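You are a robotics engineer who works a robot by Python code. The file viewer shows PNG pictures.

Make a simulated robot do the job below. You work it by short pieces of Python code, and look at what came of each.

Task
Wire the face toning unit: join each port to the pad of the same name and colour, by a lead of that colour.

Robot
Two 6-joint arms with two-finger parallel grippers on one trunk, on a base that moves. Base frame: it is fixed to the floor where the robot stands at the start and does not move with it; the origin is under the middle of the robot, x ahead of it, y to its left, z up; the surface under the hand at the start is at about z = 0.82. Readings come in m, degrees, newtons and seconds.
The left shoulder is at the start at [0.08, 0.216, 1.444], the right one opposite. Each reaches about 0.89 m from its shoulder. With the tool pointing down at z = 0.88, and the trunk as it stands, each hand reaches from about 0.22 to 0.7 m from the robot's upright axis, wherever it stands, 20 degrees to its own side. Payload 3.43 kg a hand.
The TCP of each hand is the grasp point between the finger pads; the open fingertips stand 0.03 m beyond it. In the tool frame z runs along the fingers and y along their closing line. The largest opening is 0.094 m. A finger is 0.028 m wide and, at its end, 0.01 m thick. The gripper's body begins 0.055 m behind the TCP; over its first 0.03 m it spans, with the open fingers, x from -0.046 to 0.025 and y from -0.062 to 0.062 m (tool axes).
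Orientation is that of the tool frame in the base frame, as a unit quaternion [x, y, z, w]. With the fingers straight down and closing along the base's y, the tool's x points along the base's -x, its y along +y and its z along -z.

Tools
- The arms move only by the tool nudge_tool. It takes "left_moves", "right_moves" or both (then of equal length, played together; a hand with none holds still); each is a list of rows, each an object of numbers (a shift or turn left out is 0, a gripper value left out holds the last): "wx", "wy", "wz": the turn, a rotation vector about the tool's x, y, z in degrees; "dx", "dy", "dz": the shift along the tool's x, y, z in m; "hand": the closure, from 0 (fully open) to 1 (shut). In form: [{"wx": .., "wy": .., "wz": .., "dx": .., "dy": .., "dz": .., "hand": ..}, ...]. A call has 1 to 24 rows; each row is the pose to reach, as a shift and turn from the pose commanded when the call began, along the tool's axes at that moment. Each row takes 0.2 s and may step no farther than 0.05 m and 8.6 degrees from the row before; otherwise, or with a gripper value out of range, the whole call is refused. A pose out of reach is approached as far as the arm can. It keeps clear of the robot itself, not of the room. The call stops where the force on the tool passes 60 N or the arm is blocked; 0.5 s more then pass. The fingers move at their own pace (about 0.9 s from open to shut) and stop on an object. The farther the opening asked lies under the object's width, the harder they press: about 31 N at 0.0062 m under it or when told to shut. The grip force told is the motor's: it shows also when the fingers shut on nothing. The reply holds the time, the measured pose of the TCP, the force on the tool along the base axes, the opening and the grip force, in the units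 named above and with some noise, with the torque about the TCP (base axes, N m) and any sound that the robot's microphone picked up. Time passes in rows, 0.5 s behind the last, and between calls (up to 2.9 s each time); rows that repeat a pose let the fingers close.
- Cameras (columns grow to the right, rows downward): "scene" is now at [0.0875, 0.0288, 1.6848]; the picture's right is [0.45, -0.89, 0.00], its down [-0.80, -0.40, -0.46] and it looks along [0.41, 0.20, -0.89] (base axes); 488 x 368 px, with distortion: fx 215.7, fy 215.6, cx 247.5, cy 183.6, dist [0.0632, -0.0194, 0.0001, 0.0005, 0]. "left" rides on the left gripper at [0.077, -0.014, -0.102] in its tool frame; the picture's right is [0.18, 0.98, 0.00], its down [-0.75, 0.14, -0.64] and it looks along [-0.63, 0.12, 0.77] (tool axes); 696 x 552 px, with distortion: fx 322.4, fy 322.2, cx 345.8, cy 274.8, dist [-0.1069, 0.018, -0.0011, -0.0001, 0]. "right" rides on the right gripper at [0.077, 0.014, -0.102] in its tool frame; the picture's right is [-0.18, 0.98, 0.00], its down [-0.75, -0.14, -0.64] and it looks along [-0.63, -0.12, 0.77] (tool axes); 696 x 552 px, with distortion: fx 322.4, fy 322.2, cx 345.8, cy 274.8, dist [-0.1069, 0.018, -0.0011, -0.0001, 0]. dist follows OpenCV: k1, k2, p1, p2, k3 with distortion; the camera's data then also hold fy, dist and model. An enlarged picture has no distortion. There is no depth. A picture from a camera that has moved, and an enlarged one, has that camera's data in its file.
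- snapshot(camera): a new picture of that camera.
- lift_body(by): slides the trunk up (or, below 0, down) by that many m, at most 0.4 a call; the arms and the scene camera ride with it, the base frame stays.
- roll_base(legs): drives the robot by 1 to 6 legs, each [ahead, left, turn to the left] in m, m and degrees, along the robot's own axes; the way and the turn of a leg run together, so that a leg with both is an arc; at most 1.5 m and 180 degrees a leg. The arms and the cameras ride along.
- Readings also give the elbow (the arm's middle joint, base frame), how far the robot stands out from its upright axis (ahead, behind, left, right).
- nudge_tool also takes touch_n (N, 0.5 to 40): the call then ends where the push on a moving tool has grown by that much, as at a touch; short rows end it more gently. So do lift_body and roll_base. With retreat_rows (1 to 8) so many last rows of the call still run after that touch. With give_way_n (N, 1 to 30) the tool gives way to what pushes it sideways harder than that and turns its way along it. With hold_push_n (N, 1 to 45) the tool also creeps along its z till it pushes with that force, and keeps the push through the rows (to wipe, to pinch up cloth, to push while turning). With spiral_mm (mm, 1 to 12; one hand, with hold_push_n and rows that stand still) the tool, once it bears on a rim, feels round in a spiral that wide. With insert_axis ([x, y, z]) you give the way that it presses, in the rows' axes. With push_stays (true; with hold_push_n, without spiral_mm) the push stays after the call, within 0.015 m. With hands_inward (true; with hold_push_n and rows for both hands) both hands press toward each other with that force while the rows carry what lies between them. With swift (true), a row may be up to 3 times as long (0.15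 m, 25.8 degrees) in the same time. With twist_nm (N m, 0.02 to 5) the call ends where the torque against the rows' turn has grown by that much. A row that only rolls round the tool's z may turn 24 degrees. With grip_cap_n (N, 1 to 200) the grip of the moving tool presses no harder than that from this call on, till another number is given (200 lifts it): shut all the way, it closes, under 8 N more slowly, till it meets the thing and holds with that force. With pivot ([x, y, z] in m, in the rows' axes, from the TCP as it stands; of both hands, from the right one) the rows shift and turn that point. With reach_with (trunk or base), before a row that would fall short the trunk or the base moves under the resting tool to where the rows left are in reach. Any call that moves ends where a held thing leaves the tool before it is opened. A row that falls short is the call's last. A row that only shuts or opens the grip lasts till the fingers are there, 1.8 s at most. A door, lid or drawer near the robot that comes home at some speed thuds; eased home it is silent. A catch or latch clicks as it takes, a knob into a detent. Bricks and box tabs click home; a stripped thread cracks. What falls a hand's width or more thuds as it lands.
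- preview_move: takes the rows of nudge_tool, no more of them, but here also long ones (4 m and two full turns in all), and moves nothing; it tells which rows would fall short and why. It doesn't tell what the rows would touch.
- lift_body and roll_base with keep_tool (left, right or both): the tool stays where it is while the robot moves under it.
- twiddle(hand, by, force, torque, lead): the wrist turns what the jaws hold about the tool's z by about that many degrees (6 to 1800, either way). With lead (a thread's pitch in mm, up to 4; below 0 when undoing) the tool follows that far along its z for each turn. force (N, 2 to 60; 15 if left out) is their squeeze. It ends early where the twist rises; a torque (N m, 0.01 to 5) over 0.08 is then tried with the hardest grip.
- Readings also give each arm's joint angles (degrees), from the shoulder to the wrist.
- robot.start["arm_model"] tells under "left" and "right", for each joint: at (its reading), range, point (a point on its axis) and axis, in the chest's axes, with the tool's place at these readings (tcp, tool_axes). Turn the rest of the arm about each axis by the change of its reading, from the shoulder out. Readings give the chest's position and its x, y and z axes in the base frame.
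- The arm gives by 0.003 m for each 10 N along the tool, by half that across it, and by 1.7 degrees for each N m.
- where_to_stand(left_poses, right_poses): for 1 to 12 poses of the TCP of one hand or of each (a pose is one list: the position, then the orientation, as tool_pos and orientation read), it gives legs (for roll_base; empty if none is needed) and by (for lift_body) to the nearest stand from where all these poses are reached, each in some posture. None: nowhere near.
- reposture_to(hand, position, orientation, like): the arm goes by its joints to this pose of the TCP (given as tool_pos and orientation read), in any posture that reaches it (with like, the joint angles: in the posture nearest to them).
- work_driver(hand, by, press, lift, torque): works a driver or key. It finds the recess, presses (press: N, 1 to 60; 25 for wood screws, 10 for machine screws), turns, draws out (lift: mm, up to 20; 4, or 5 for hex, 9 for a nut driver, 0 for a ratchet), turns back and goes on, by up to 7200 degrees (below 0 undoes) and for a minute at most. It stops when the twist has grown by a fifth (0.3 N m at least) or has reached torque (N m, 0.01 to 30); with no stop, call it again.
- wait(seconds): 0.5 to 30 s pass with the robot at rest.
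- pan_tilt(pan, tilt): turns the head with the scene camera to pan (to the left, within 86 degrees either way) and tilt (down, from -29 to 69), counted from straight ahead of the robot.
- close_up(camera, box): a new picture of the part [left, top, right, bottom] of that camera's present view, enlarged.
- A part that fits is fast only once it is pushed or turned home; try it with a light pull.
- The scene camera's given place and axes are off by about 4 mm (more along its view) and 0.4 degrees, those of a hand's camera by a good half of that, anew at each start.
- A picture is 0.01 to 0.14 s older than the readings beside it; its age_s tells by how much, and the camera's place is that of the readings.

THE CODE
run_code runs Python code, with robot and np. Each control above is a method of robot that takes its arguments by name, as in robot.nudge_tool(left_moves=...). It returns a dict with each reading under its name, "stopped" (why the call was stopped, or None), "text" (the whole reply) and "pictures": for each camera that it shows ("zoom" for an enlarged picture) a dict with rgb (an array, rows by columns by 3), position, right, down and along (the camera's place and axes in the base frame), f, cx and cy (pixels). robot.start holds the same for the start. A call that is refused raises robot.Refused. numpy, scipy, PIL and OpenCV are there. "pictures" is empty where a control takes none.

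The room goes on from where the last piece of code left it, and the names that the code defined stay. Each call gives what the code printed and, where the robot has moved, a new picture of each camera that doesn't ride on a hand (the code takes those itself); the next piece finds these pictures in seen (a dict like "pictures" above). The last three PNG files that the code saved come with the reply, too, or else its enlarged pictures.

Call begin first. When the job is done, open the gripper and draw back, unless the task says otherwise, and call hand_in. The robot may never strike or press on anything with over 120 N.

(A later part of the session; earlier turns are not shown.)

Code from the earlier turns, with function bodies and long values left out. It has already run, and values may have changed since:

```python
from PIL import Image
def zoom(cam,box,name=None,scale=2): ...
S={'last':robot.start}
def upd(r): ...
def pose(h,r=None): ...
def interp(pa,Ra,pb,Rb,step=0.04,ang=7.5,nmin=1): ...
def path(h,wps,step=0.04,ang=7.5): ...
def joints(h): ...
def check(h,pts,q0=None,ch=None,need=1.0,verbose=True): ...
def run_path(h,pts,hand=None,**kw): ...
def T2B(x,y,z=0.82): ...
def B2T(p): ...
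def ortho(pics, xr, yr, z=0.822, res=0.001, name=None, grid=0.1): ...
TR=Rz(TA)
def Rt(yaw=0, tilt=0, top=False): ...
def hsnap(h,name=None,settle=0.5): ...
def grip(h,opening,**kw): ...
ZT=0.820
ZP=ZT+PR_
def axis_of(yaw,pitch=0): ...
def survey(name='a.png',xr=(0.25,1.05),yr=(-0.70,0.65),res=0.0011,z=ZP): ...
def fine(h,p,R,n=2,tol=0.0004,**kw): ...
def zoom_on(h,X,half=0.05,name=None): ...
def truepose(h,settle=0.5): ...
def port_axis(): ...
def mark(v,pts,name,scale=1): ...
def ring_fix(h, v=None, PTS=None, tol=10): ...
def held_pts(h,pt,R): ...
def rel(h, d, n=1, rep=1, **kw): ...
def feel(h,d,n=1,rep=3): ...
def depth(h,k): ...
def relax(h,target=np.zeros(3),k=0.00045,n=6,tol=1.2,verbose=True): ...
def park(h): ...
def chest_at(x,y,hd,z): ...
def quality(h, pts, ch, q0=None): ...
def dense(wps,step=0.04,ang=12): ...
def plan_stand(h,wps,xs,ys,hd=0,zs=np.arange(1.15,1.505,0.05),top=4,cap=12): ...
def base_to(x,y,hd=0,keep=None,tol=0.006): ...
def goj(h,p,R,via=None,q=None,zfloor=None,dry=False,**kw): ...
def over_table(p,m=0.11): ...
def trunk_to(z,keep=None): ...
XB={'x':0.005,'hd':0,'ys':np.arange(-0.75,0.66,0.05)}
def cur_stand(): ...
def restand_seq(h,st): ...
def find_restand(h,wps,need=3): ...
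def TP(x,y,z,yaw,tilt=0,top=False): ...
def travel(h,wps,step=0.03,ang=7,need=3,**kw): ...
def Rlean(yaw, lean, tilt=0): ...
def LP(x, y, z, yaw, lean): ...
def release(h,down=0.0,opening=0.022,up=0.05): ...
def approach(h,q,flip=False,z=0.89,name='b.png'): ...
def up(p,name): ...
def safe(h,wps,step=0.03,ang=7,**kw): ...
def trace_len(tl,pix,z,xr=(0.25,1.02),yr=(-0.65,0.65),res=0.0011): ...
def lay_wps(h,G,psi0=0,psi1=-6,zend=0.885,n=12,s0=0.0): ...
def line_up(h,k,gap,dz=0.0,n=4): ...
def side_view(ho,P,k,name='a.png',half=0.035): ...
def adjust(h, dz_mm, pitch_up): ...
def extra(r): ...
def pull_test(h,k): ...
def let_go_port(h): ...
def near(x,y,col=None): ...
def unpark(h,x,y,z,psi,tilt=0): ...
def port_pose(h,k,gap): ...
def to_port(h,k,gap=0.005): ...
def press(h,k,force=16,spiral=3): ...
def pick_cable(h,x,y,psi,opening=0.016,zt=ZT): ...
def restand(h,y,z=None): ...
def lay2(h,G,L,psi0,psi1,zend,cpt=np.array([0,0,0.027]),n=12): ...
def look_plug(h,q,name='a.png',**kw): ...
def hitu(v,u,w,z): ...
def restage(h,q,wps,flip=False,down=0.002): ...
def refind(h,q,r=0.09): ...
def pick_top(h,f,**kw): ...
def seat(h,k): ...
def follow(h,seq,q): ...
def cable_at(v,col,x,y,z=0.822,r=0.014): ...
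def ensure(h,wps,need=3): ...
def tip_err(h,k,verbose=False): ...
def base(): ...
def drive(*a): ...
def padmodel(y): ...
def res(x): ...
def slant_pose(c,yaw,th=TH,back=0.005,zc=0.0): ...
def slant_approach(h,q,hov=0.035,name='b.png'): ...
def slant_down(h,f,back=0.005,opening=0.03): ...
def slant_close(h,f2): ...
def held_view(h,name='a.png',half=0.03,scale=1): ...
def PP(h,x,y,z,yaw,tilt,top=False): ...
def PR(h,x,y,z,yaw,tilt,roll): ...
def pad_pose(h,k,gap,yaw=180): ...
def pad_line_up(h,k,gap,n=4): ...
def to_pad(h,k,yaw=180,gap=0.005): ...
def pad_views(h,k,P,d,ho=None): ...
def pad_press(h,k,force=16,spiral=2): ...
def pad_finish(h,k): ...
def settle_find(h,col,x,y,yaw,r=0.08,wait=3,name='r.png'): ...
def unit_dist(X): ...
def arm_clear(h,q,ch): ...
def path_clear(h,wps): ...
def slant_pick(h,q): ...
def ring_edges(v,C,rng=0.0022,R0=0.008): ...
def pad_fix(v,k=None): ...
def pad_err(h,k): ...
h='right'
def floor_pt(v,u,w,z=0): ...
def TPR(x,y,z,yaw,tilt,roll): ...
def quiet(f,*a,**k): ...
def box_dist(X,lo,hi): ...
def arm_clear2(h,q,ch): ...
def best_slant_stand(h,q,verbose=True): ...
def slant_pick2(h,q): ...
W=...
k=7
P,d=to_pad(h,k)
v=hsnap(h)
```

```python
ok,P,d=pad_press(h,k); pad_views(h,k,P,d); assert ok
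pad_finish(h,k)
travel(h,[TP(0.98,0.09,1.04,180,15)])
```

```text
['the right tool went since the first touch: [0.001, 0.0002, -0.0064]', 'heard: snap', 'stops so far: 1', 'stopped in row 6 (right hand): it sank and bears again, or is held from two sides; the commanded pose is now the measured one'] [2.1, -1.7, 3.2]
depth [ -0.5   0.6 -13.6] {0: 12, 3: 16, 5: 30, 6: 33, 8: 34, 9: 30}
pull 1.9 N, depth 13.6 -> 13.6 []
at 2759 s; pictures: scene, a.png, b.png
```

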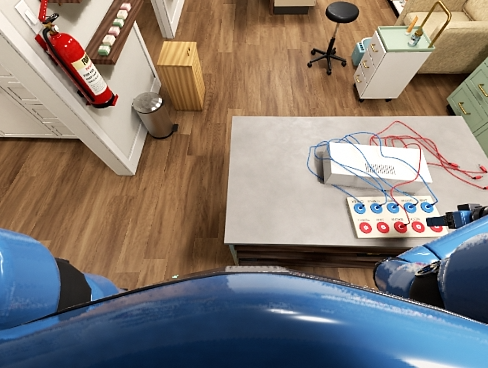

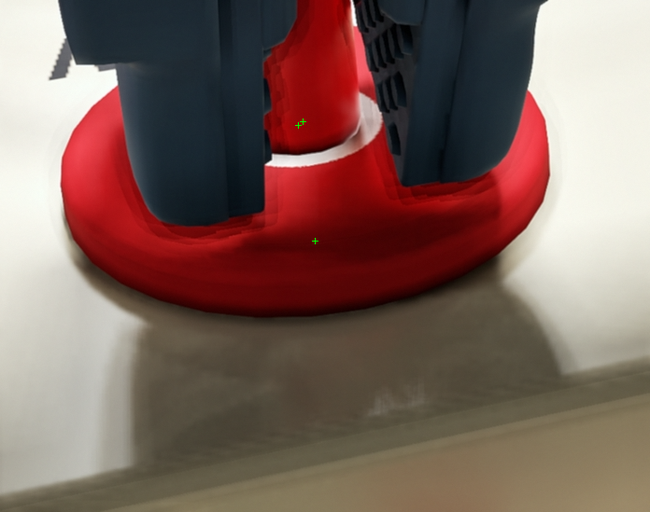

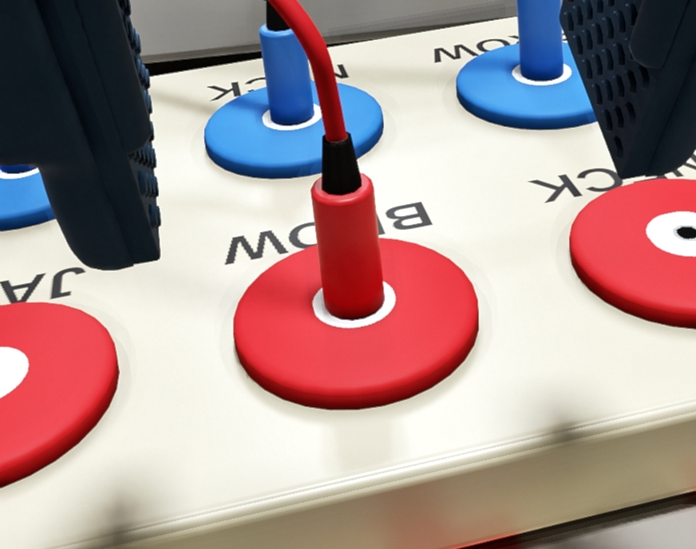

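```python
for c in [(0.57,0.48),(0.58,0.52),(0.60,0.48),(0.80,0.47)]:
    for yaw in (80,95,110,125):
        r=best_slant_stand(h,dict(c=c,yaw=yaw),False)
        print(c,yaw,'y %.2f z %.3f m %.0f unit %.3f cables %.3f'%r[:5] if r else None)
print(plan_stand(h,[TP(0.618,0.428,0.92,250),TP(0.618,0.428,0.849,250),TP(0.58,0.49,0.87,290),TP(0.58,0.49,0.85,290)],[XB['x']],XB['ys'],hd=180,top=2))
```

```text
(0.57, 0.48) 80 None
(0.57, 0.48) 95 None
(0.57, 0.48) 110 y 0.10 z 1.225 m 24 unit 0.018 cables 0.002
(0.57, 0.48) 125 y -0.05 z 1.275 m 24 unit 0.040 cables 0.002
(0.58, 0.52) 80 None
(0.58, 0.52) 95 y 0.10 z 1.150 m 16 unit 0.044 cables 0.002
(0.58, 0.52) 110 y 0.05 z 1.250 m 20 unit 0.059 cables 0.002
(0.58, 0.52) 125 y -0.05 z 1.275 m 23 unit 0.070 cables 0.002
(0.6, 0.48) 80 None
(0.6, 0.48) 95 y 0.10 z 1.175 m 17 unit 0.005 cables -0.001
(0.6, 0.48) 110 y 0.05 z 1.275 m 26 unit 0.021 cables 0.002
(0.6, 0.48) 125 y -0.05 z 1.325 m 23 unit 0.045 cables 0.002
(0.8, 0.47) 80 y -0.00 z 1.400 m 21 unit 0.012 cables -0.010
(0.8, 0.47) 95 y -0.00 z 1.450 m 25 unit 0.026 cables -0.011
(0.8, 0.47) 110 y 0.05 z 1.475 m 32 unit 0.070 cables 0.001
(0.8, 0.47) 125 y -0.05 z 1.450 m 22 unit 0.121 cables 0.002
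margin 2.2 x 1.31 y 0.35 z 1.20 [ -13.   57.    0.   55.   -0. -113.  -57.]
margin 0.2 x 1.31 y 0.30 z 1.20 [  -8.   56.    0.   59.   -0. -115.  -62.]
(1.315, np.float64(0.350000000000001), np.float64(1.2), array([ -12.5661,   57.4423,    0.    ,   55.3241,   -0.    , -112.7664,  -57.4339]))
at 2759 s; pictures: none, as the robot has not moved
```

```python
travel(h,[TP(0.90,0.30,1.08,200,10)])
print(restand(h,0.0,1.48))
travel(h,[TP(0.72,0.42,1.02,245,0)])
q=dict(col='red',c=np.array([0.618,0.428,ZP]),yaw=68.)
f=approach(h,q,flip=True)
z=zoom_on(h,T2B(*f['c']),half=0.05); ortho([z],(0.55,0.69),(0.36,0.50),ZP,0.0002,'a.png')
print(cur_stand(),joints(h))
```

```text
restand y -0.45 z 1.50 margin 9 for 1 of 1 wps
base [  1.3144  -0.4531 179.8   ]
cannot restand -4.578375551429772
False
restand y -0.30 z 1.50 margin 10 for 1 of 2 wps
base [  1.3141  -0.2986 180.5   ]
restand y -0.10 z 1.50 margin 11 for 1 of 1 wps
base [  1.3182  -0.1029 179.6   ]
restand y 0.10 z 1.50 margin 21 for 1 of 3 wps
base [  1.3116   0.1017 180.3   ]
restand y 0.15 z 1.35 margin 12 for 2 of 2 wps
base [  1.3171   0.1444 179.8   ]
restand 0.1500000000000008 1.3
plug red [0.6184 0.4306 0.8257] yaw 62.6 pitch 0.0 n 63 err 0.31
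(np.float64(1.317077578450315), np.float64(0.14450294925521198), 1.3015) [  5.7  50.3   0.   45.8   0.1 -95.9 -73.9]
at 2791 s; pictures: scene, b.png, a.png
```

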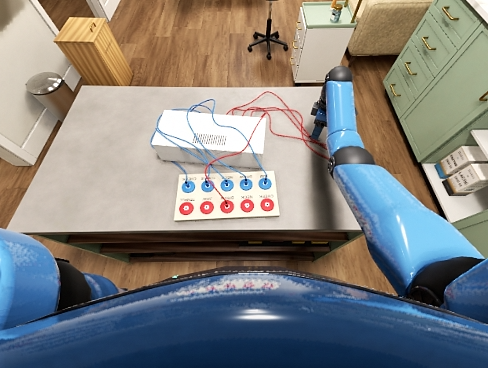

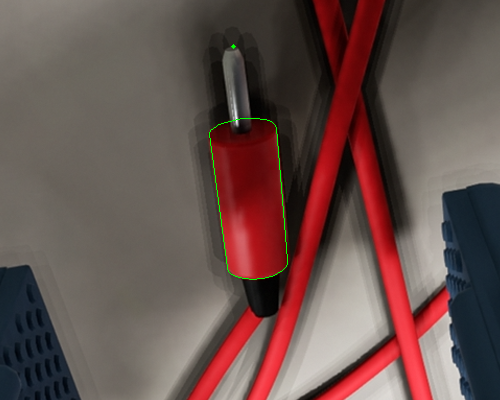

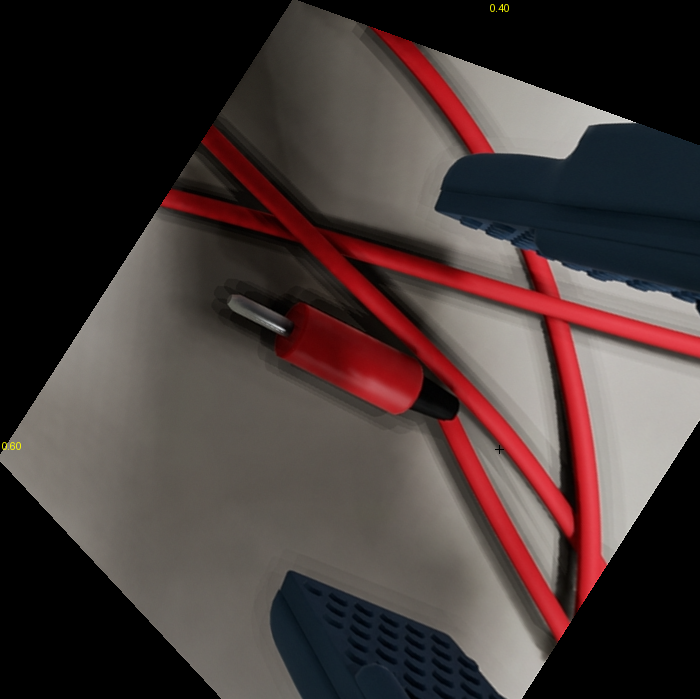

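```python
def pick_high(h,f,ahead=0.0,flip=True,opening=0.02,tip=0.006):
    a=axis_of(f['yaw']); c=T2B(*f['c']); R=Rt(f['yaw']+(180 if flip else 0),0)
    p=c-a*ahead; p[2]=ZT+0.030+tip
    grip(h,opening); fine(h,p+[0,0,0.014],R)
    for i in range(3):
        pt,Rtrue=truepose(h,0.3); e=p-pt
        if np.abs(e).max()<0.0005: break
        r=run_path(h,interp(*pose(h),pose(h)[0]+e,R,step=0.002),touch_n=2.5)
        if r['stopped']: print('touch'); break
    pt,Rtrue=truepose(h,0.5); print('tips %.1f mm up'%((pt[2]-0.03-ZT)*1000),'F',S['last'][h+'_mean force'])
    r=grip(h,0.0); r=upd(robot.wait(seconds=0.5)); print('open',r[h+'_opening'],'F',r[h+'_mean force'])
    return r
r=pick_high(h,f,ahead=0.003)
z=zoom_on(h,T2B(*f['c']),half=0.04); Image.fromarray(np.asarray(z['rgb']).astype(np.uint8)).save('a.png')
```

```text
Traceback (most recent call last):
  File "code193", line 13, in <module>
    r=pick_high(h,f,ahead=0.003)
  File "code193", line 6, in pick_high
    pt,Rtrue=truepose(h,0.3); e=p-pt
             ~~~~~~~~^^^^^^^
  File "code26", line 6, in truepose
    v=hsnap(h,settle=settle); return tool_from_cam(v)
  File "code21", line 5, in hsnap
    if settle: upd(robot.wait(seconds=settle))
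                   ~~~~~~~~~~^^^^^^^^^^^^^^^^
Refused: 0.3 is not a number from 0.5 to 30
at 2793 s; pictures: scene
```

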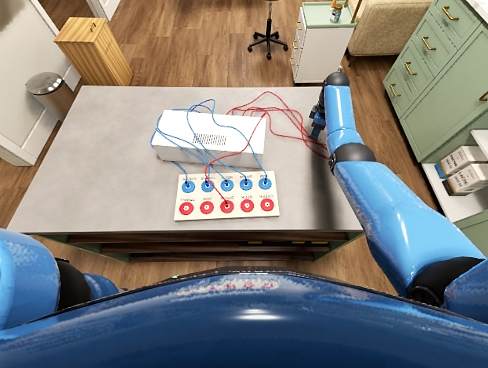

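```python
def pick_high(h,f,ahead=0.0,flip=True,opening=0.02,tip=0.006):
    a=axis_of(f['yaw']); c=T2B(*f['c']); R=Rt(f['yaw']+(180 if flip else 0),0)
    p=c-a*ahead; p[2]=ZT+0.030+tip
    grip(h,opening); fine(h,p+[0,0,0.014],R)
    for i in range(3):
        pt,Rtrue=truepose(h,0.5); e=p-pt
        if np.abs(e).max()<0.0005: break
        r=run_path(h,interp(*pose(h),pose(h)[0]+e,R,step=0.002),touch_n=2.5)
        if r['stopped']: print('touch'); break
    pt,Rtrue=truepose(h,0.5); print('tips %.1f mm up'%((pt[2]-0.03-ZT)*1000),'F',S['last'][h+'_mean force'])
    r=grip(h,0.0); r=upd(robot.wait(seconds=0.5)); print('open',r[h+'_opening'],'F',r[h+'_mean force'])
    return r
r=pick_high(h,f,ahead=0.003)
z=zoom_on(h,T2B(*f['c']),half=0.04); Image.fromarray(np.asarray(z['rgb']).astype(np.uint8)).save('a.png')
```

```text
tips 6.0 mm up F [-0.01, 0.18, 0.35]
open 0.0106 F [0.14, 0.09, 0.02]
at 2800 s; pictures: scene, a.png
```

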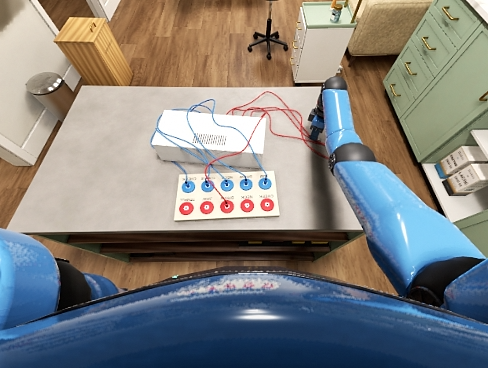

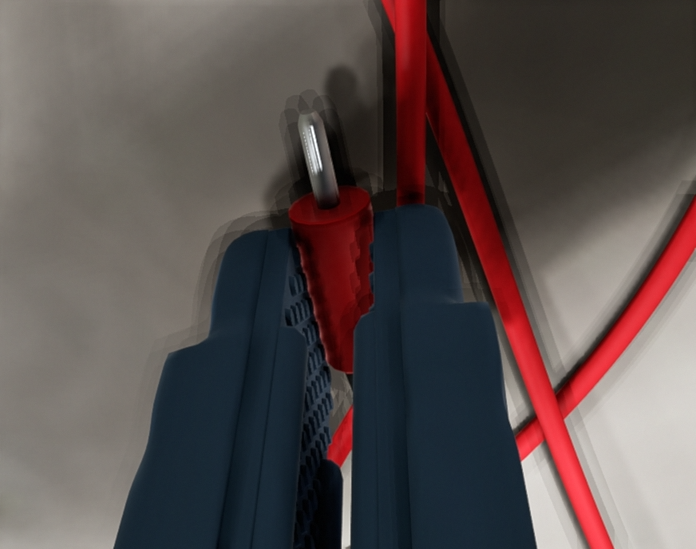

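```python
p0=B2T(pose(h)[0]); print(p0)
z=p0[2]+0.003
safe(h,[(pose(h)[0]+[0,0,0.003],None)],step=0.003)
travel(h,[TP(0.608,0.445,z,255),TP(0.607,0.475,z,280),TP(0.607,0.497,z,295)],step=0.008,ang=4)
print('open',S['last'][h+'_opening'])
safe(h,[(pose(h)[0]-[0,0,0.0025],None)],step=0.002)
release(h,0)
q=settle_find(h,'red',0.607,0.497,115,r=0.06)
print(q)
```

```text
[0.6174 0.4272 0.8555]
restand y 0.15 z 1.25 margin 17 for 3 of 3 wps
open 0.0108
 found [0.639 0.552] -171
 found [0.604 0.499] 113
{'col': 'red', 'c': array([0.6043, 0.499 , 0.8257]), 'yaw': np.float64(113.0425691380778)}
at 2815 s; pictures: scene, r.png
```

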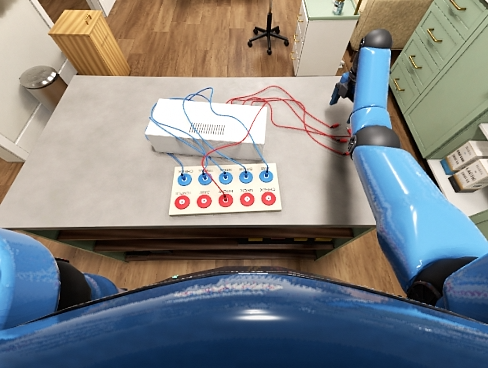

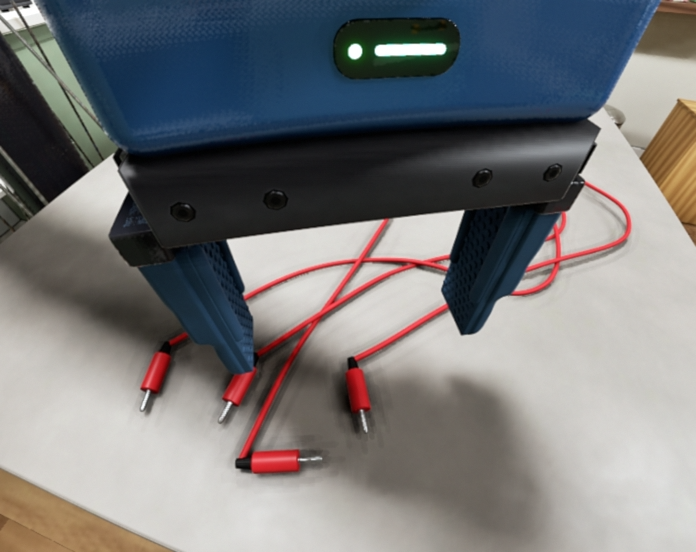

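```python
grip(h,0.06)
slant_pick2(h,q)
```

```text
y 0.15 z 1.250 m 30 unit 0.045 cables 0.002 [  -5.   35.    0.   57.  -58.  -76. -101.]
y 0.15 z 1.225 m 28 unit 0.045 cables 0.002 [  -5.   34.    0.   62.  -57.  -78. -105.]
y 0.15 z 1.275 m 31 unit 0.045 cables 0.002 [ -5.  35.   0.  51. -60. -73. -96.]
(np.float64(1.317077578450315), np.float64(0.14450294925521198), 1.2481) [  -5.3   36.7    0.    72.9  -55.5  -85.3 -116.1]
clear 0.046
plug red [0.6024 0.501  0.8257] yaw 114.5 pitch 0.0 n 64 err 0.25
plug red [0.6023 0.5022 0.8257] yaw 114.1 pitch 0.0 n 63 err 0.19
touch True corner z 0.8198 F [0.28, -0.39, 0.63] M [0.0, 0.01, 0.01]
plug in hand [-0.0062 -0.0006  0.0316] ahead of corner 5.3 mm
fit 62 0.14
in hand [-0.0068 -0.0014  0.0305] [ 0.498  -0.0022  0.8671] ahead of corner 4.0 mm
open 0.0103 F [-0.13, -0.55, 0.96]
at 2831 s; pictures: scene, b.png
```

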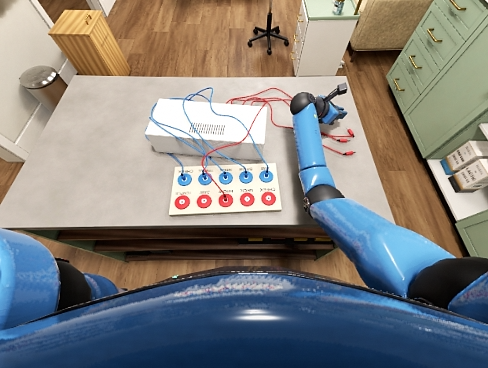

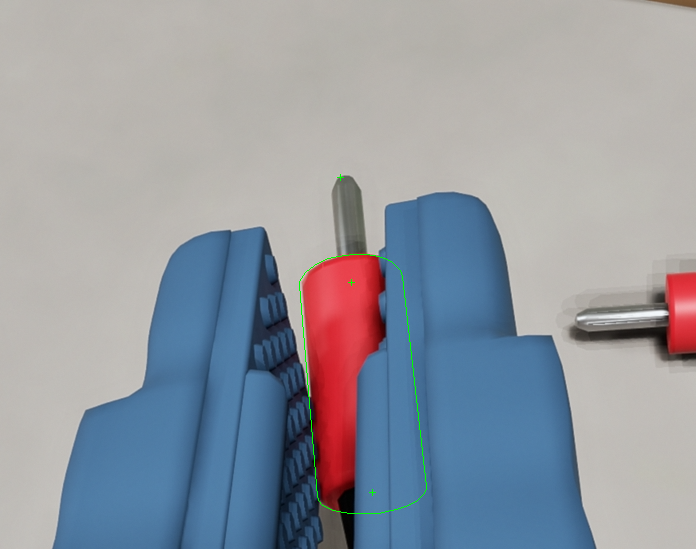

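```python
W1=[PR(h,*w) for w in [(0.58,0.45,1.02,115,62,-180),(0.52,0.34,1.12,135,72,-180),(0.47,0.20,1.22,160,80,-160),(0.48,0.07,1.30,172,85,-130)]]
plan_stand(h,[pose(h)]+W1,[XB['x']],XB['ys'],hd=180,top=2)
travel(h,W1,step=0.012,ang=4)
print(cur_stand(),joints(h),S['last'][h+'_wrist_force'])
print(restand(h,0.20,1.46))
print(cur_stand(),joints(h),S['last'][h+'_wrist_force'])
zoom('scene',[160,70,340,206],'a.png',1.7)
```

```text
margin 26.8 x 1.31 y 0.10 z 1.25 [   0.   34.    0.   70.  -54.  -76. -115.]
margin 23.7 x 1.31 y 0.15 z 1.25 [  -5.   34.    0.   69.  -56.  -80. -112.]
(np.float64(1.317077578450315), np.float64(0.14450294925521198), 1.2481) [-31.5  68.    0.   62.6 -47.9 -57.8 -95.2] [0.2, 0.2, -0.1]
base [  1.316    0.1991 180.    ]
True
(np.float64(1.3159903887132727), np.float64(0.19908919311275974), 1.4585) [-35.6  57.6   0.   44.3 -71.4 -46.7 -61.1] [0.4, 0.3, -0.6]
at 2848 s; pictures: scene, a.png
```

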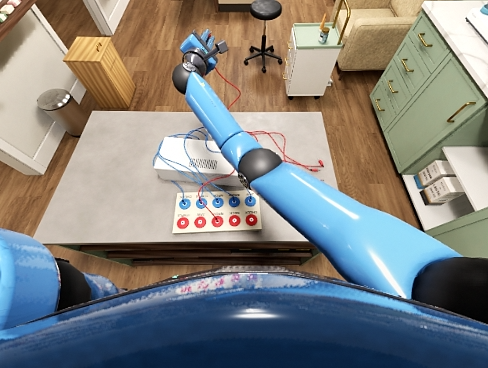

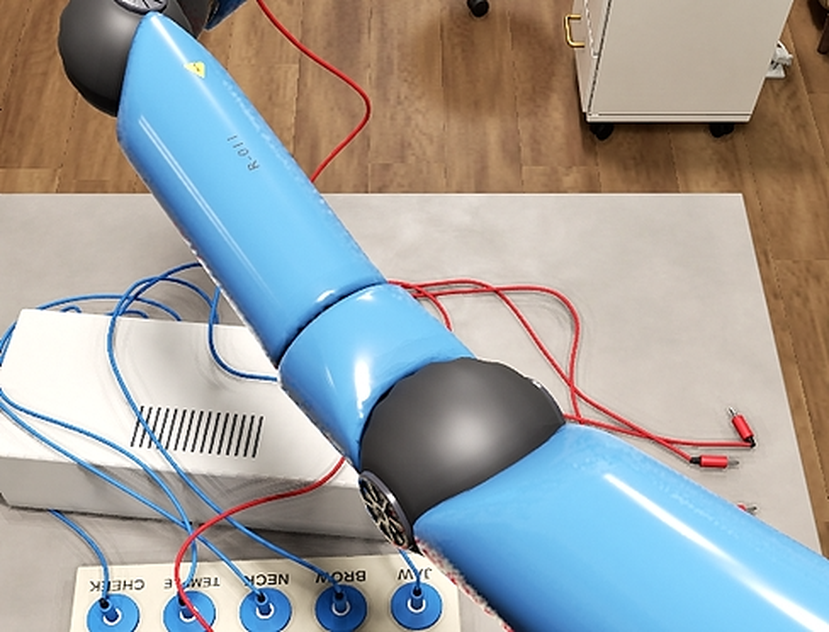

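```python
print(restand(h,-0.25,1.47))
print(cur_stand(),joints(h),S['last'][h+'_wrist_force'])
zoom('scene',[230,70,410,206],'a.png',1.7)
```

```text
base [  1.3176  -0.2435 180.5   ]
True
(np.float64(1.3176321576597627), np.float64(-0.24338922963204074), 1.4666) [   8.1   34.8    0.    86.5   -0.2  -36.3 -129.5] [0.4, 0.5, -0.8]
at 2859 s; pictures: scene, a.png
```

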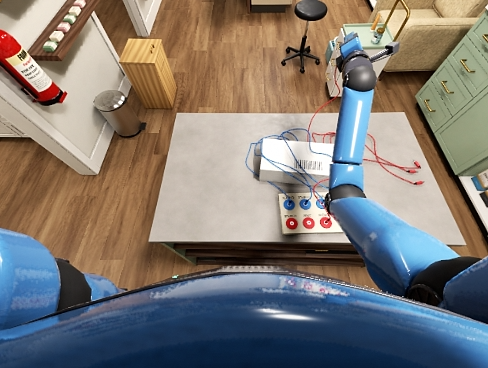

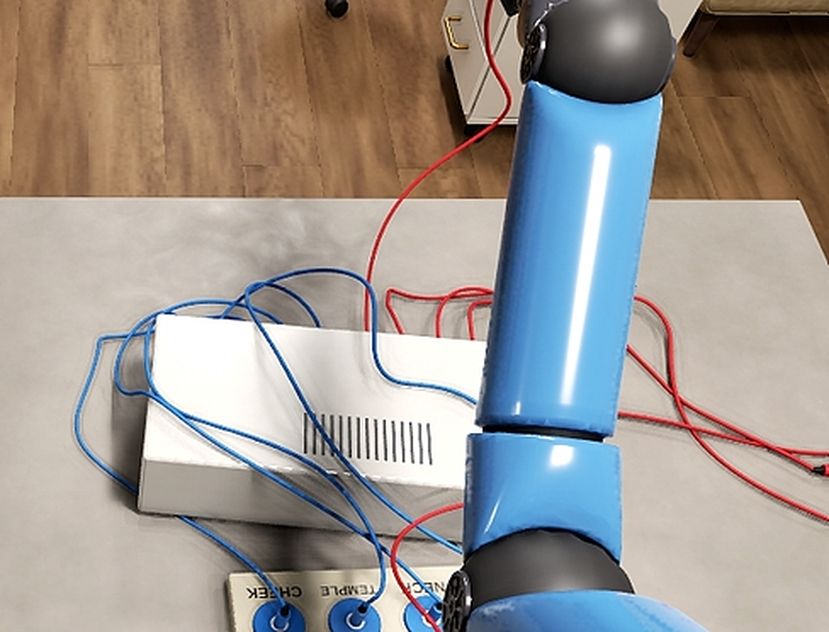

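```python
W2=[PR(h,*w) for w in [(0.56,0.03,1.35,176,85,-115),(0.66,0.01,1.33,178,80,-105)]]
travel(h,W2,step=0.012,ang=4,touch_n=3)
W3=[PR(h,*w) for w in [(0.76,0.03,1.25,178,68,-80),(0.86,0.10,1.11,180,48,-40),(0.925,0.14,1.0,180,30,0)]]
travel(h,W3,step=0.012,ang=4)
print(cur_stand(),joints(h),S['last'][h+'_wrist_force'])
zoom('scene',[270,100,450,236],'a.png',1.7)
```

```text
restand y -0.45 z 1.50 margin 22 for 3 of 3 wps
base [  1.3132  -0.4489 179.5   ]
(np.float64(1.313152217158397), np.float64(-0.44892545547338536), 1.4969) [ 62.9   9.5   0.   97.   26.6 -91.4 -58.9] [-0.6, -0.3, 0.1]
at 2883 s; pictures: scene, a.png
```

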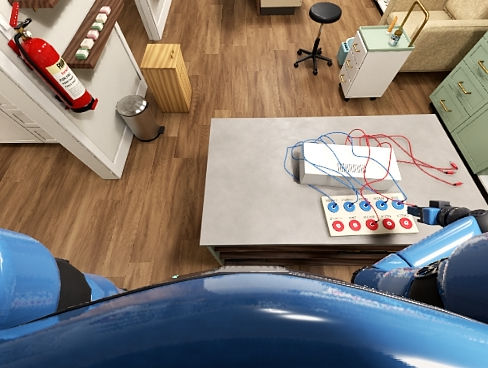

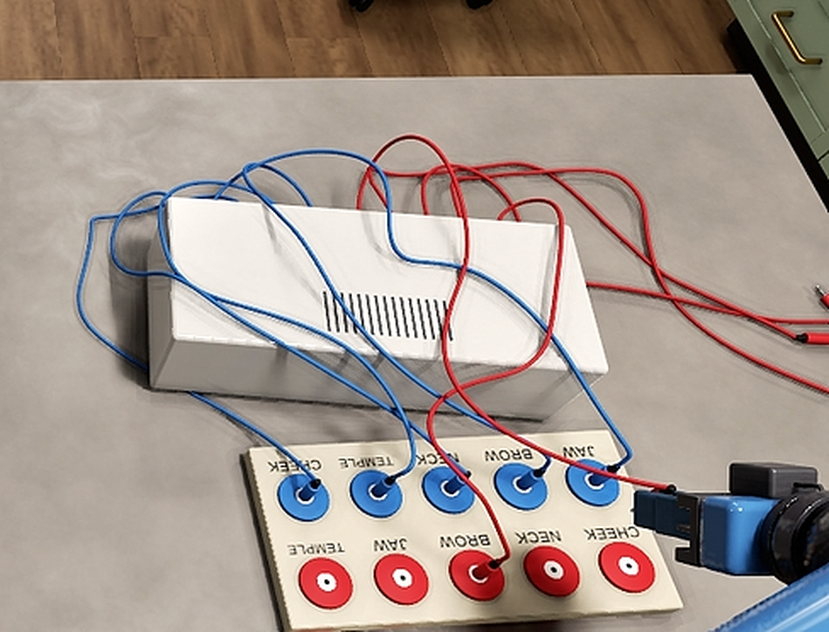

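```python
k=6
travel(h,[PR(h,0.935,0.146,0.93,180,30,0)],step=0.012,ang=4)
P,d=to_pad(h,k); pad_views(h,k,P,d)
print(cur_stand(),joints(h),S['last'][h+'_mean force'])
```

```text
tip [ 1.1  1.2 15.9] rings {0: 10, 2: 25, 3: 25, 4: 20, 5: 40, 6: 40, 7: 24, 8: 40} fix [ 0.9 -0.1  0.1]
 tip [0.3 1.  6.3] rings {2: 26, 3: 22, 4: 17, 5: 40, 6: 38, 7: 25, 8: 40} fix [ 1.1 -0.2 -0.1]
 tip [0.1 0.  5. ] rings {2: 23, 3: 24, 4: 18, 5: 37, 6: 37, 7: 25, 8: 40} fix [ 0.8 -0.9  0.5]
(np.float64(1.313152217158397), np.float64(-0.44892545547338536), 1.4969) [ 64.4  10.6   0.   73.6  28.6 -72.6 -71.3] [-0.31, -0.2, -0.05]
at 2890 s; pictures: scene, a.png
```

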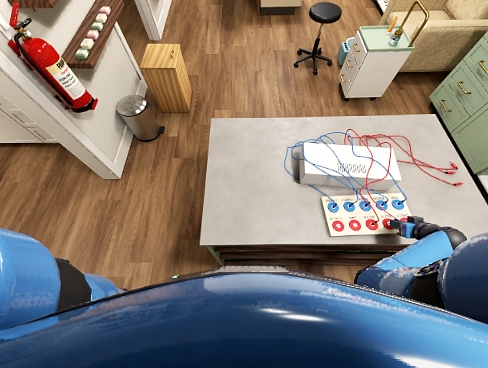

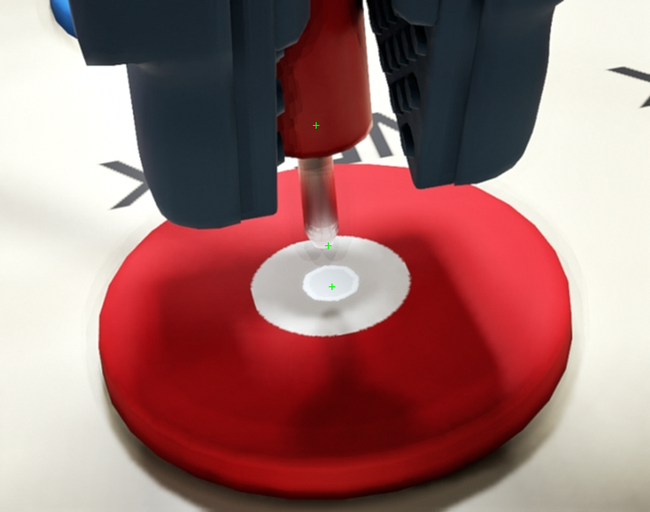

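```python
rel(h,TR@np.array([0.0,0.0005,-0.001]),rep=0); upd(robot.wait(seconds=0.8)); print((pad_err(h,k)[0]*1000).round(1))
ok,P,d=pad_press(h,k); pad_views(h,k,P,d); assert ok
pad_finish(h,k)
travel(h,[TP(0.98,0.15,1.05,180,15)])
```

```text
[-0.  -0.9  3.7]
['the right tool went since the first touch: [0.0007, 0.0006, -0.0063]', 'heard: snap', 'stops so far: 1', 'stopped in row 6 (right hand): it sank and bears again, or is held from two sides; the commanded pose is now the measured one'] [1.8, -1.2, 4.1]
depth [ -0.5   0.6 -13.8] {2: 25, 3: 14, 4: 13, 5: 30, 6: 10, 7: 24, 8: 35}
pull 3.8 N, depth 13.8 -> 13.8 []
at 2906 s; pictures: scene, a.png, b.png
```

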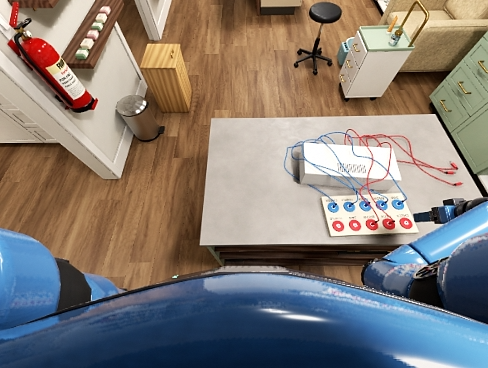

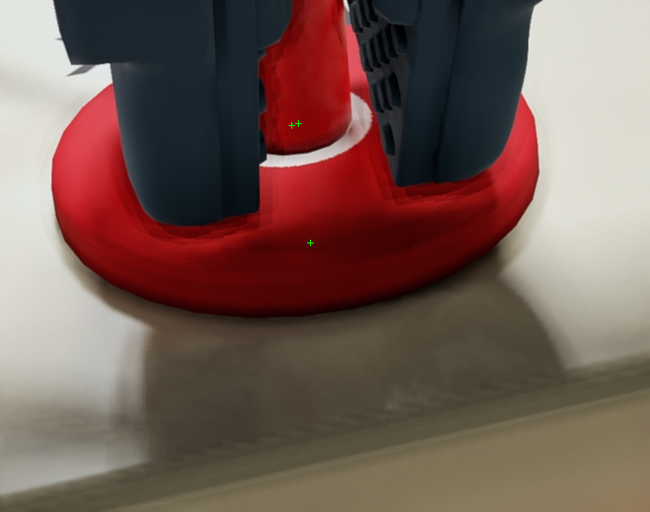

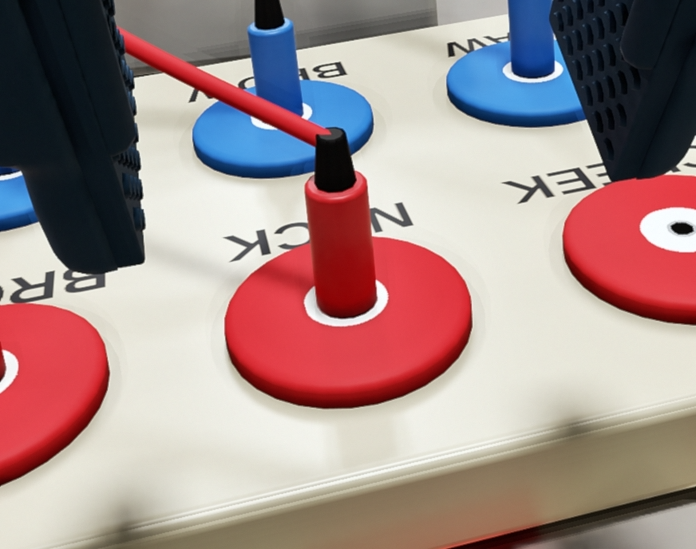

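```python
travel(h,[TP(0.90,0.32,1.08,210,10)])
travel(h,[TP(0.75,0.48,1.02,265,0)])
q=dict(col='red',c=np.array([0.685,0.505,ZP]),yaw=99.)
f=approach(h,q,flip=True)
z=zoom_on(h,T2B(*f['c']),half=0.09); ortho([z],(0.58,0.78),(0.40,0.60),ZP,0.0003,'a.png')
print(cur_stand(),joints(h))
```

```text
restand y -0.30 z 1.50 margin 5 for 1 of 2 wps
base [  1.3142  -0.2941 179.2   ]
restand y -0.10 z 1.50 margin 12 for 1 of 1 wps
base [  1.3093  -0.0966 180.3   ]
restand y 0.45 z 1.45 margin 10 for 2 of 2 wps
base [  1.3228   0.4513 180.2   ]
restand 0.451261220334864 1.35
plug red [0.6788 0.5167 0.8257] yaw 85.6 pitch 0.0 n 66 err 0.26
(np.float64(1.3228371899148774), np.float64(0.451261220334864), 1.3542) [-16.   39.6   0.   56.4   0.2 -95.9 -83. ]
at 2937 s; pictures: scene, b.png, a.png
```

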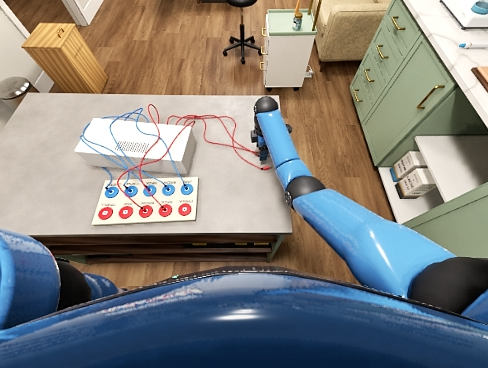

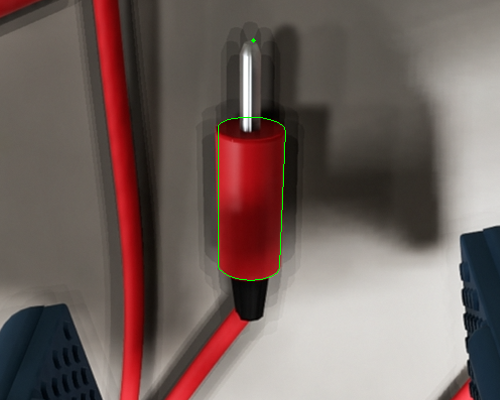

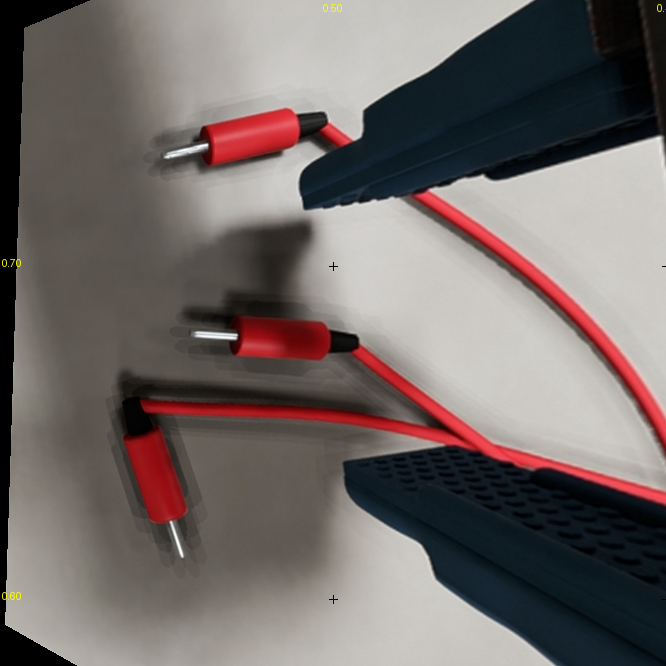

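```python
r=pick_top(h,f,ahead=0.0,flip=True,opening=0.019,side=-0.001)
if not r:
    print('closing from here'); r=grip(h,0); upd(robot.wait(seconds=0.5)); assert 0.008<S['last'][h+'_opening']<0.013
safe(h,[(pose(h)[0]+[0,0,0.02],None)],step=0.015)
travel(h,[TP(0.645,0.505,0.875,280),TP(0.607,0.497,0.868,293),TP(0.607,0.497,0.853,293)],step=0.012)
release(h,0.002)
qJ=settle_find(h,'red',0.607,0.497,113,r=0.07)
print(qJ)
```

```text
touch True z 0.8498 Fz 0.5
in hand c [ 0.0006 -0.0003  0.024 ] axis [ 1.     -0.0001 -0.0014] open 0.0105 g 30.9 F [-0.25, 0.05, 0.8]
restand y 0.30 z 1.30 margin 12 for 3 of 3 wps
base [  1.3161   0.2892 179.7   ]
 found [0.638 0.554] -162
 found [0.604 0.519] 94
{'col': 'red', 'c': array([0.6038, 0.5194, 0.8257]), 'yaw': np.float64(93.57365889708781)}
at 2962 s; pictures: scene, r.png
```

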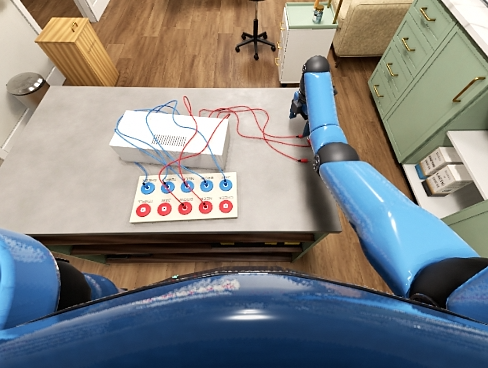

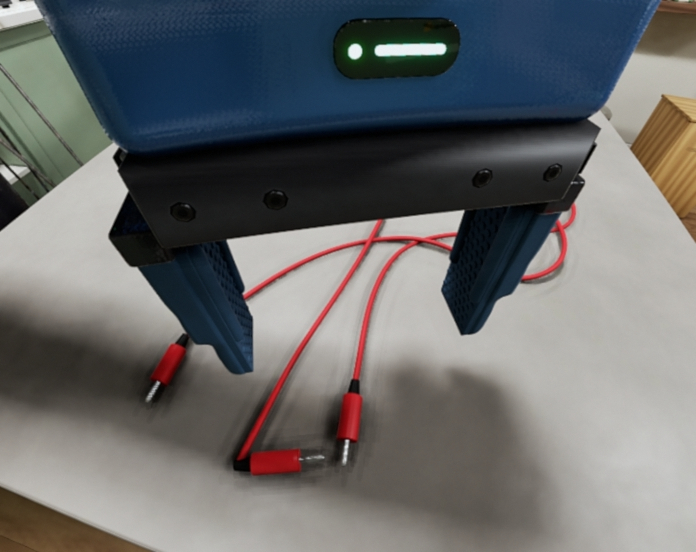

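```python
grip(h,0.06)
q=dict(col='red',c=np.array([0.639,0.553,ZP]),yaw=192.)
travel(h,[TP(0.63,0.53,0.95,250),TP(0.639,0.553,0.94,192)])
f=approach(h,q,flip=False)
z=zoom_on(h,T2B(*f['c']),half=0.07); ortho([z],(0.56,0.72),(0.46,0.62),ZP,0.00025,'a.png')
print(cur_stand(),joints(h))
```

```text
plug red [0.6391 0.5541 0.8257] yaw 198.3 pitch 0.0 n 63 err 0.19
(np.float64(1.3159876426280408), np.float64(0.2892389573523795), 1.3029) [   4.    43.4    0.    58.9    0.  -101.9  -16.2]
at 2968 s; pictures: scene, b.png, a.png
```

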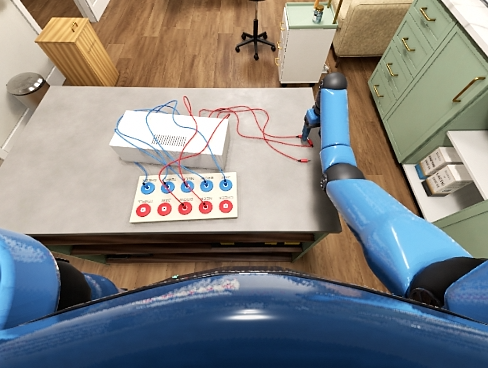

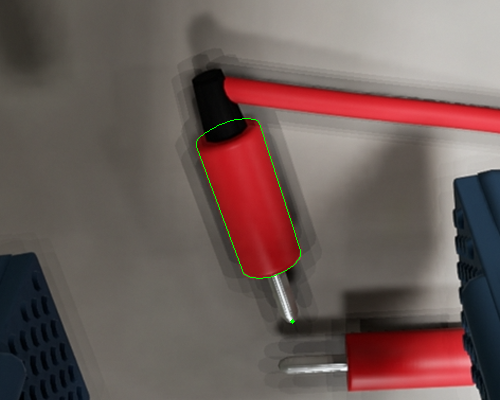

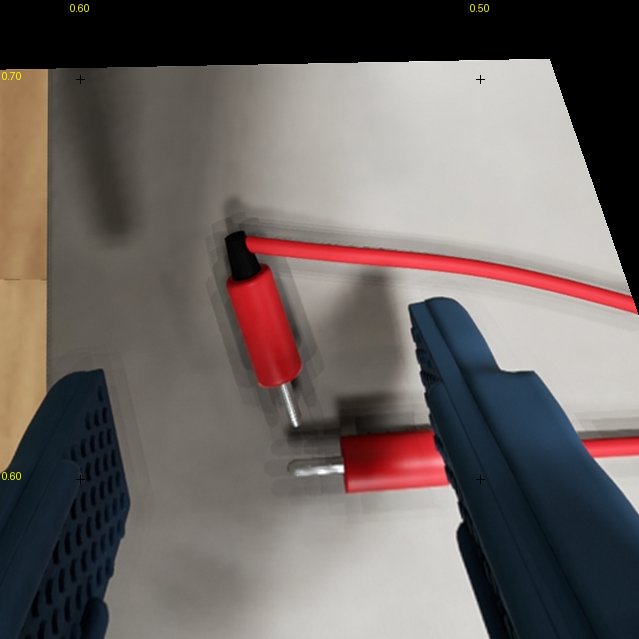

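```python
r=pick_top(h,f,ahead=-0.006,flip=False,opening=0.021)
if not r:
    print('closing from here'); r=grip(h,0); upd(robot.wait(seconds=0.5)); assert 0.008<S['last'][h+'_opening']<0.013
safe(h,[(pose(h)[0]+[0,0,0.015],None)],step=0.015)
travel(h,[TP(0.66,0.555,0.868,150),TP(0.675,0.55,0.865,100),TP(0.675,0.55,0.853,100)],step=0.012)
release(h,0.002)
q=settle_find(h,'red',0.676,0.545,100,r=0.09)
print(q)
```

```text
touch True z 0.8497 Fz 1.5
in hand c [ 0.0055 -0.0006  0.0239] axis [-1.     -0.0075  0.0014] open 0.0105 g 30.5 F [-0.26, 0.25, 1.24]
 found [0.728 0.516] 88
 found [0.677 0.547] 100
 found [0.606 0.522] 95
{'col': 'red', 'c': array([0.677 , 0.5473, 0.8257]), 'yaw': np.float64(100.49887480978676)}
at 2989 s; pictures: scene, r.png
```

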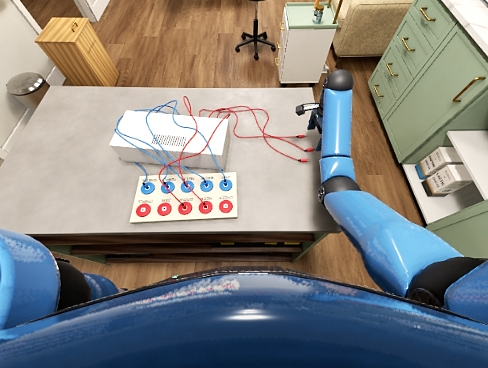

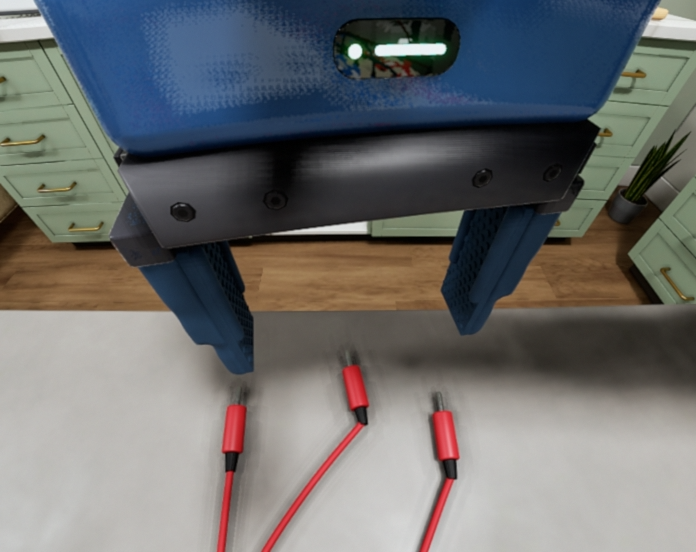

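```python
grip(h,0.06)
travel(h,[TP(0.70,0.52,0.98,110),TP(0.71,0.50,0.99,190),TP(0.71,0.50,0.99,265)])
print(joints(h))
slant_pick2(h,q)
```

```text
restand y 0.29 z 1.50 margin 19 for 3 of 3 wps
[ -1.   28.3   0.   68.3   0.2 -96.6 -84.1]
y 0.20 z 1.350 m 21 unit 0.083 cables 0.002 [ -7.  33.   0.  41. -62. -79. -78.]
y 0.20 z 1.325 m 22 unit 0.083 cables 0.002 [ -7.  31.   0.  50. -61. -83. -83.]
y 0.15 z 1.350 m 23 unit 0.083 cables 0.002 [ -2.  32.   0.  43. -62. -75. -81.]
restand y 0.25 z 1.45 margin 13 for 1 of 1 wps
base [  1.3114   0.2495 179.8   ]
base [  1.3171   0.2028 180.3   ]
(np.float64(1.3170314337443039), np.float64(0.20274381008904668), 1.3491) [ -7.3  28.6   0.   68.1 -59.8 -90.8 -97.5]
clear 0.084
plug red [0.6745 0.5478 0.8257] yaw 101.5 pitch 0.0 n 64 err 0.19
plug red [0.6752 0.5481 0.8257] yaw 101.3 pitch 0.0 n 63 err 0.19
touch True corner z 0.8204 F [-0.03, -0.59, 1.18] M [0.02, 0.01, -0.04]
plug in hand [-0.0074 -0.0011  0.0308] ahead of corner 4.0 mm
fit 62 0.13
in hand [-0.007  -0.0007  0.03  ] [ 0.4997 -0.0071  0.8661] ahead of corner 3.5 mm
open 0.0107 F [-0.37, -0.39, 1.7]
at 3021 s; pictures: scene, b.png
```

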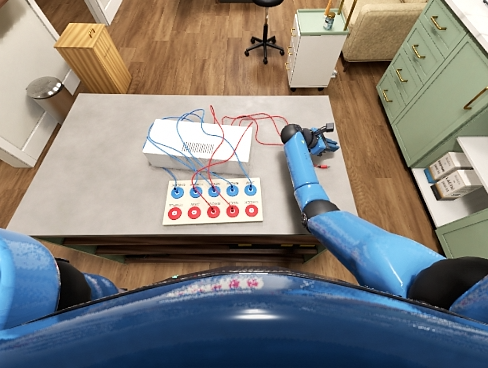

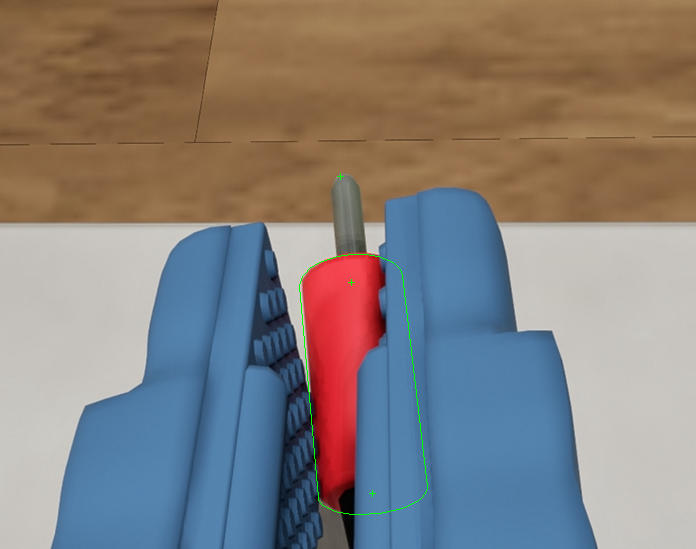

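```python
W1=[PR(h,*w) for w in [(0.64,0.48,1.03,108,62,-180),(0.55,0.37,1.14,135,72,-180),(0.48,0.24,1.24,160,80,-160),(0.49,0.13,1.31,172,85,-130)]]
travel(h,W1,step=0.012,ang=4)
print(cur_stand(),joints(h),S['last'][h+'_wrist_force'])
print(restand(h,-0.30,1.47))
print(cur_stand(),joints(h),S['last'][h+'_wrist_force'])
zoom('scene',[260,70,460,220],'a.png',1.7)
```

```text
(np.float64(1.3170314337443039), np.float64(0.20274381008904668), 1.3492) [-31.3  56.2   0.   69.2 -50.8 -54.5 -90.6] [-1.1, 0.4, -0.2]
base [  1.3098  -0.2927 180.    ]
True
(np.float64(1.3098416241917825), np.float64(-0.2926391797668813), 1.471) [  20.1   37.6    0.    82.5   20.4  -36.8 -147.5] [-1.0, -0.7, 0.0]
at 3046 s; pictures: scene, a.png
```

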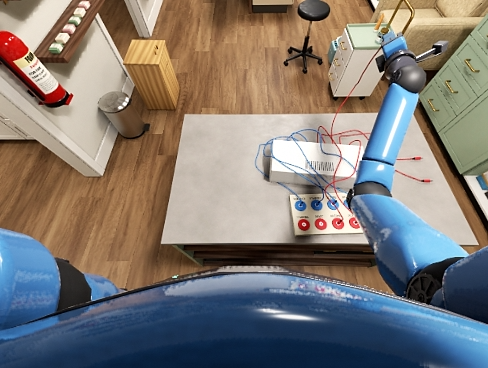

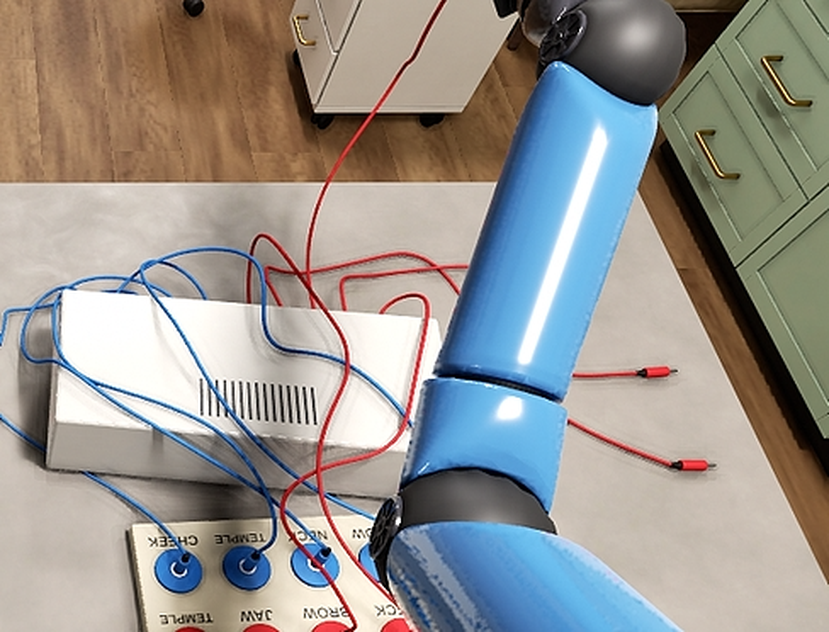

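```python
W2=[PR(h,*w) for w in [(0.57,0.11,1.35,176,85,-115),(0.67,0.10,1.33,178,80,-105)]]
travel(h,W2,step=0.012,ang=4,touch_n=3)
W3=[PR(h,*w) for w in [(0.77,0.11,1.25,178,68,-80),(0.86,0.16,1.11,180,48,-40),(0.925,0.21,1.0,180,30,0)]]
travel(h,W3,step=0.012,ang=4)
print(cur_stand(),joints(h),S['last'][h+'_wrist_force'])
zoom('scene',[270,100,450,236],'b.png',1.7)
k=5
travel(h,[PR(h,0.933,0.216,0.93,180,30,0)],step=0.012,ang=4)
P,d=to_pad(h,k); pad_views(h,k,P,d)
print(cur_stand(),joints(h),S['last'][h+'_mean force'])
```

```text
(np.float64(1.3098416241917825), np.float64(-0.2926391797668813), 1.4711) [ 57.2  -0.2   0.  113.7  24.9 -95.4 -51.1] [-0.4, 0.1, 0.9]
 tip [ 1.3  0.4 18.5] rings {1: 25, 2: 22, 3: 17, 5: 40, 6: 24, 7: 25} fix [ 0.5 -0.2  0.1]
 tip [0.2 0.3 6. ] rings {1: 24, 2: 24, 3: 17, 5: 37, 6: 24, 7: 25} fix [ 1.7 -0.4  0.5]
(np.float64(1.3098416241917825), np.float64(-0.2926391797668813), 1.4711) [ 59.   -2.    0.   93.7  26.3 -76.7 -61.8] [-0.01, 0.09, 0.11]
at 3069 s; pictures: scene, b.png, a.png
```

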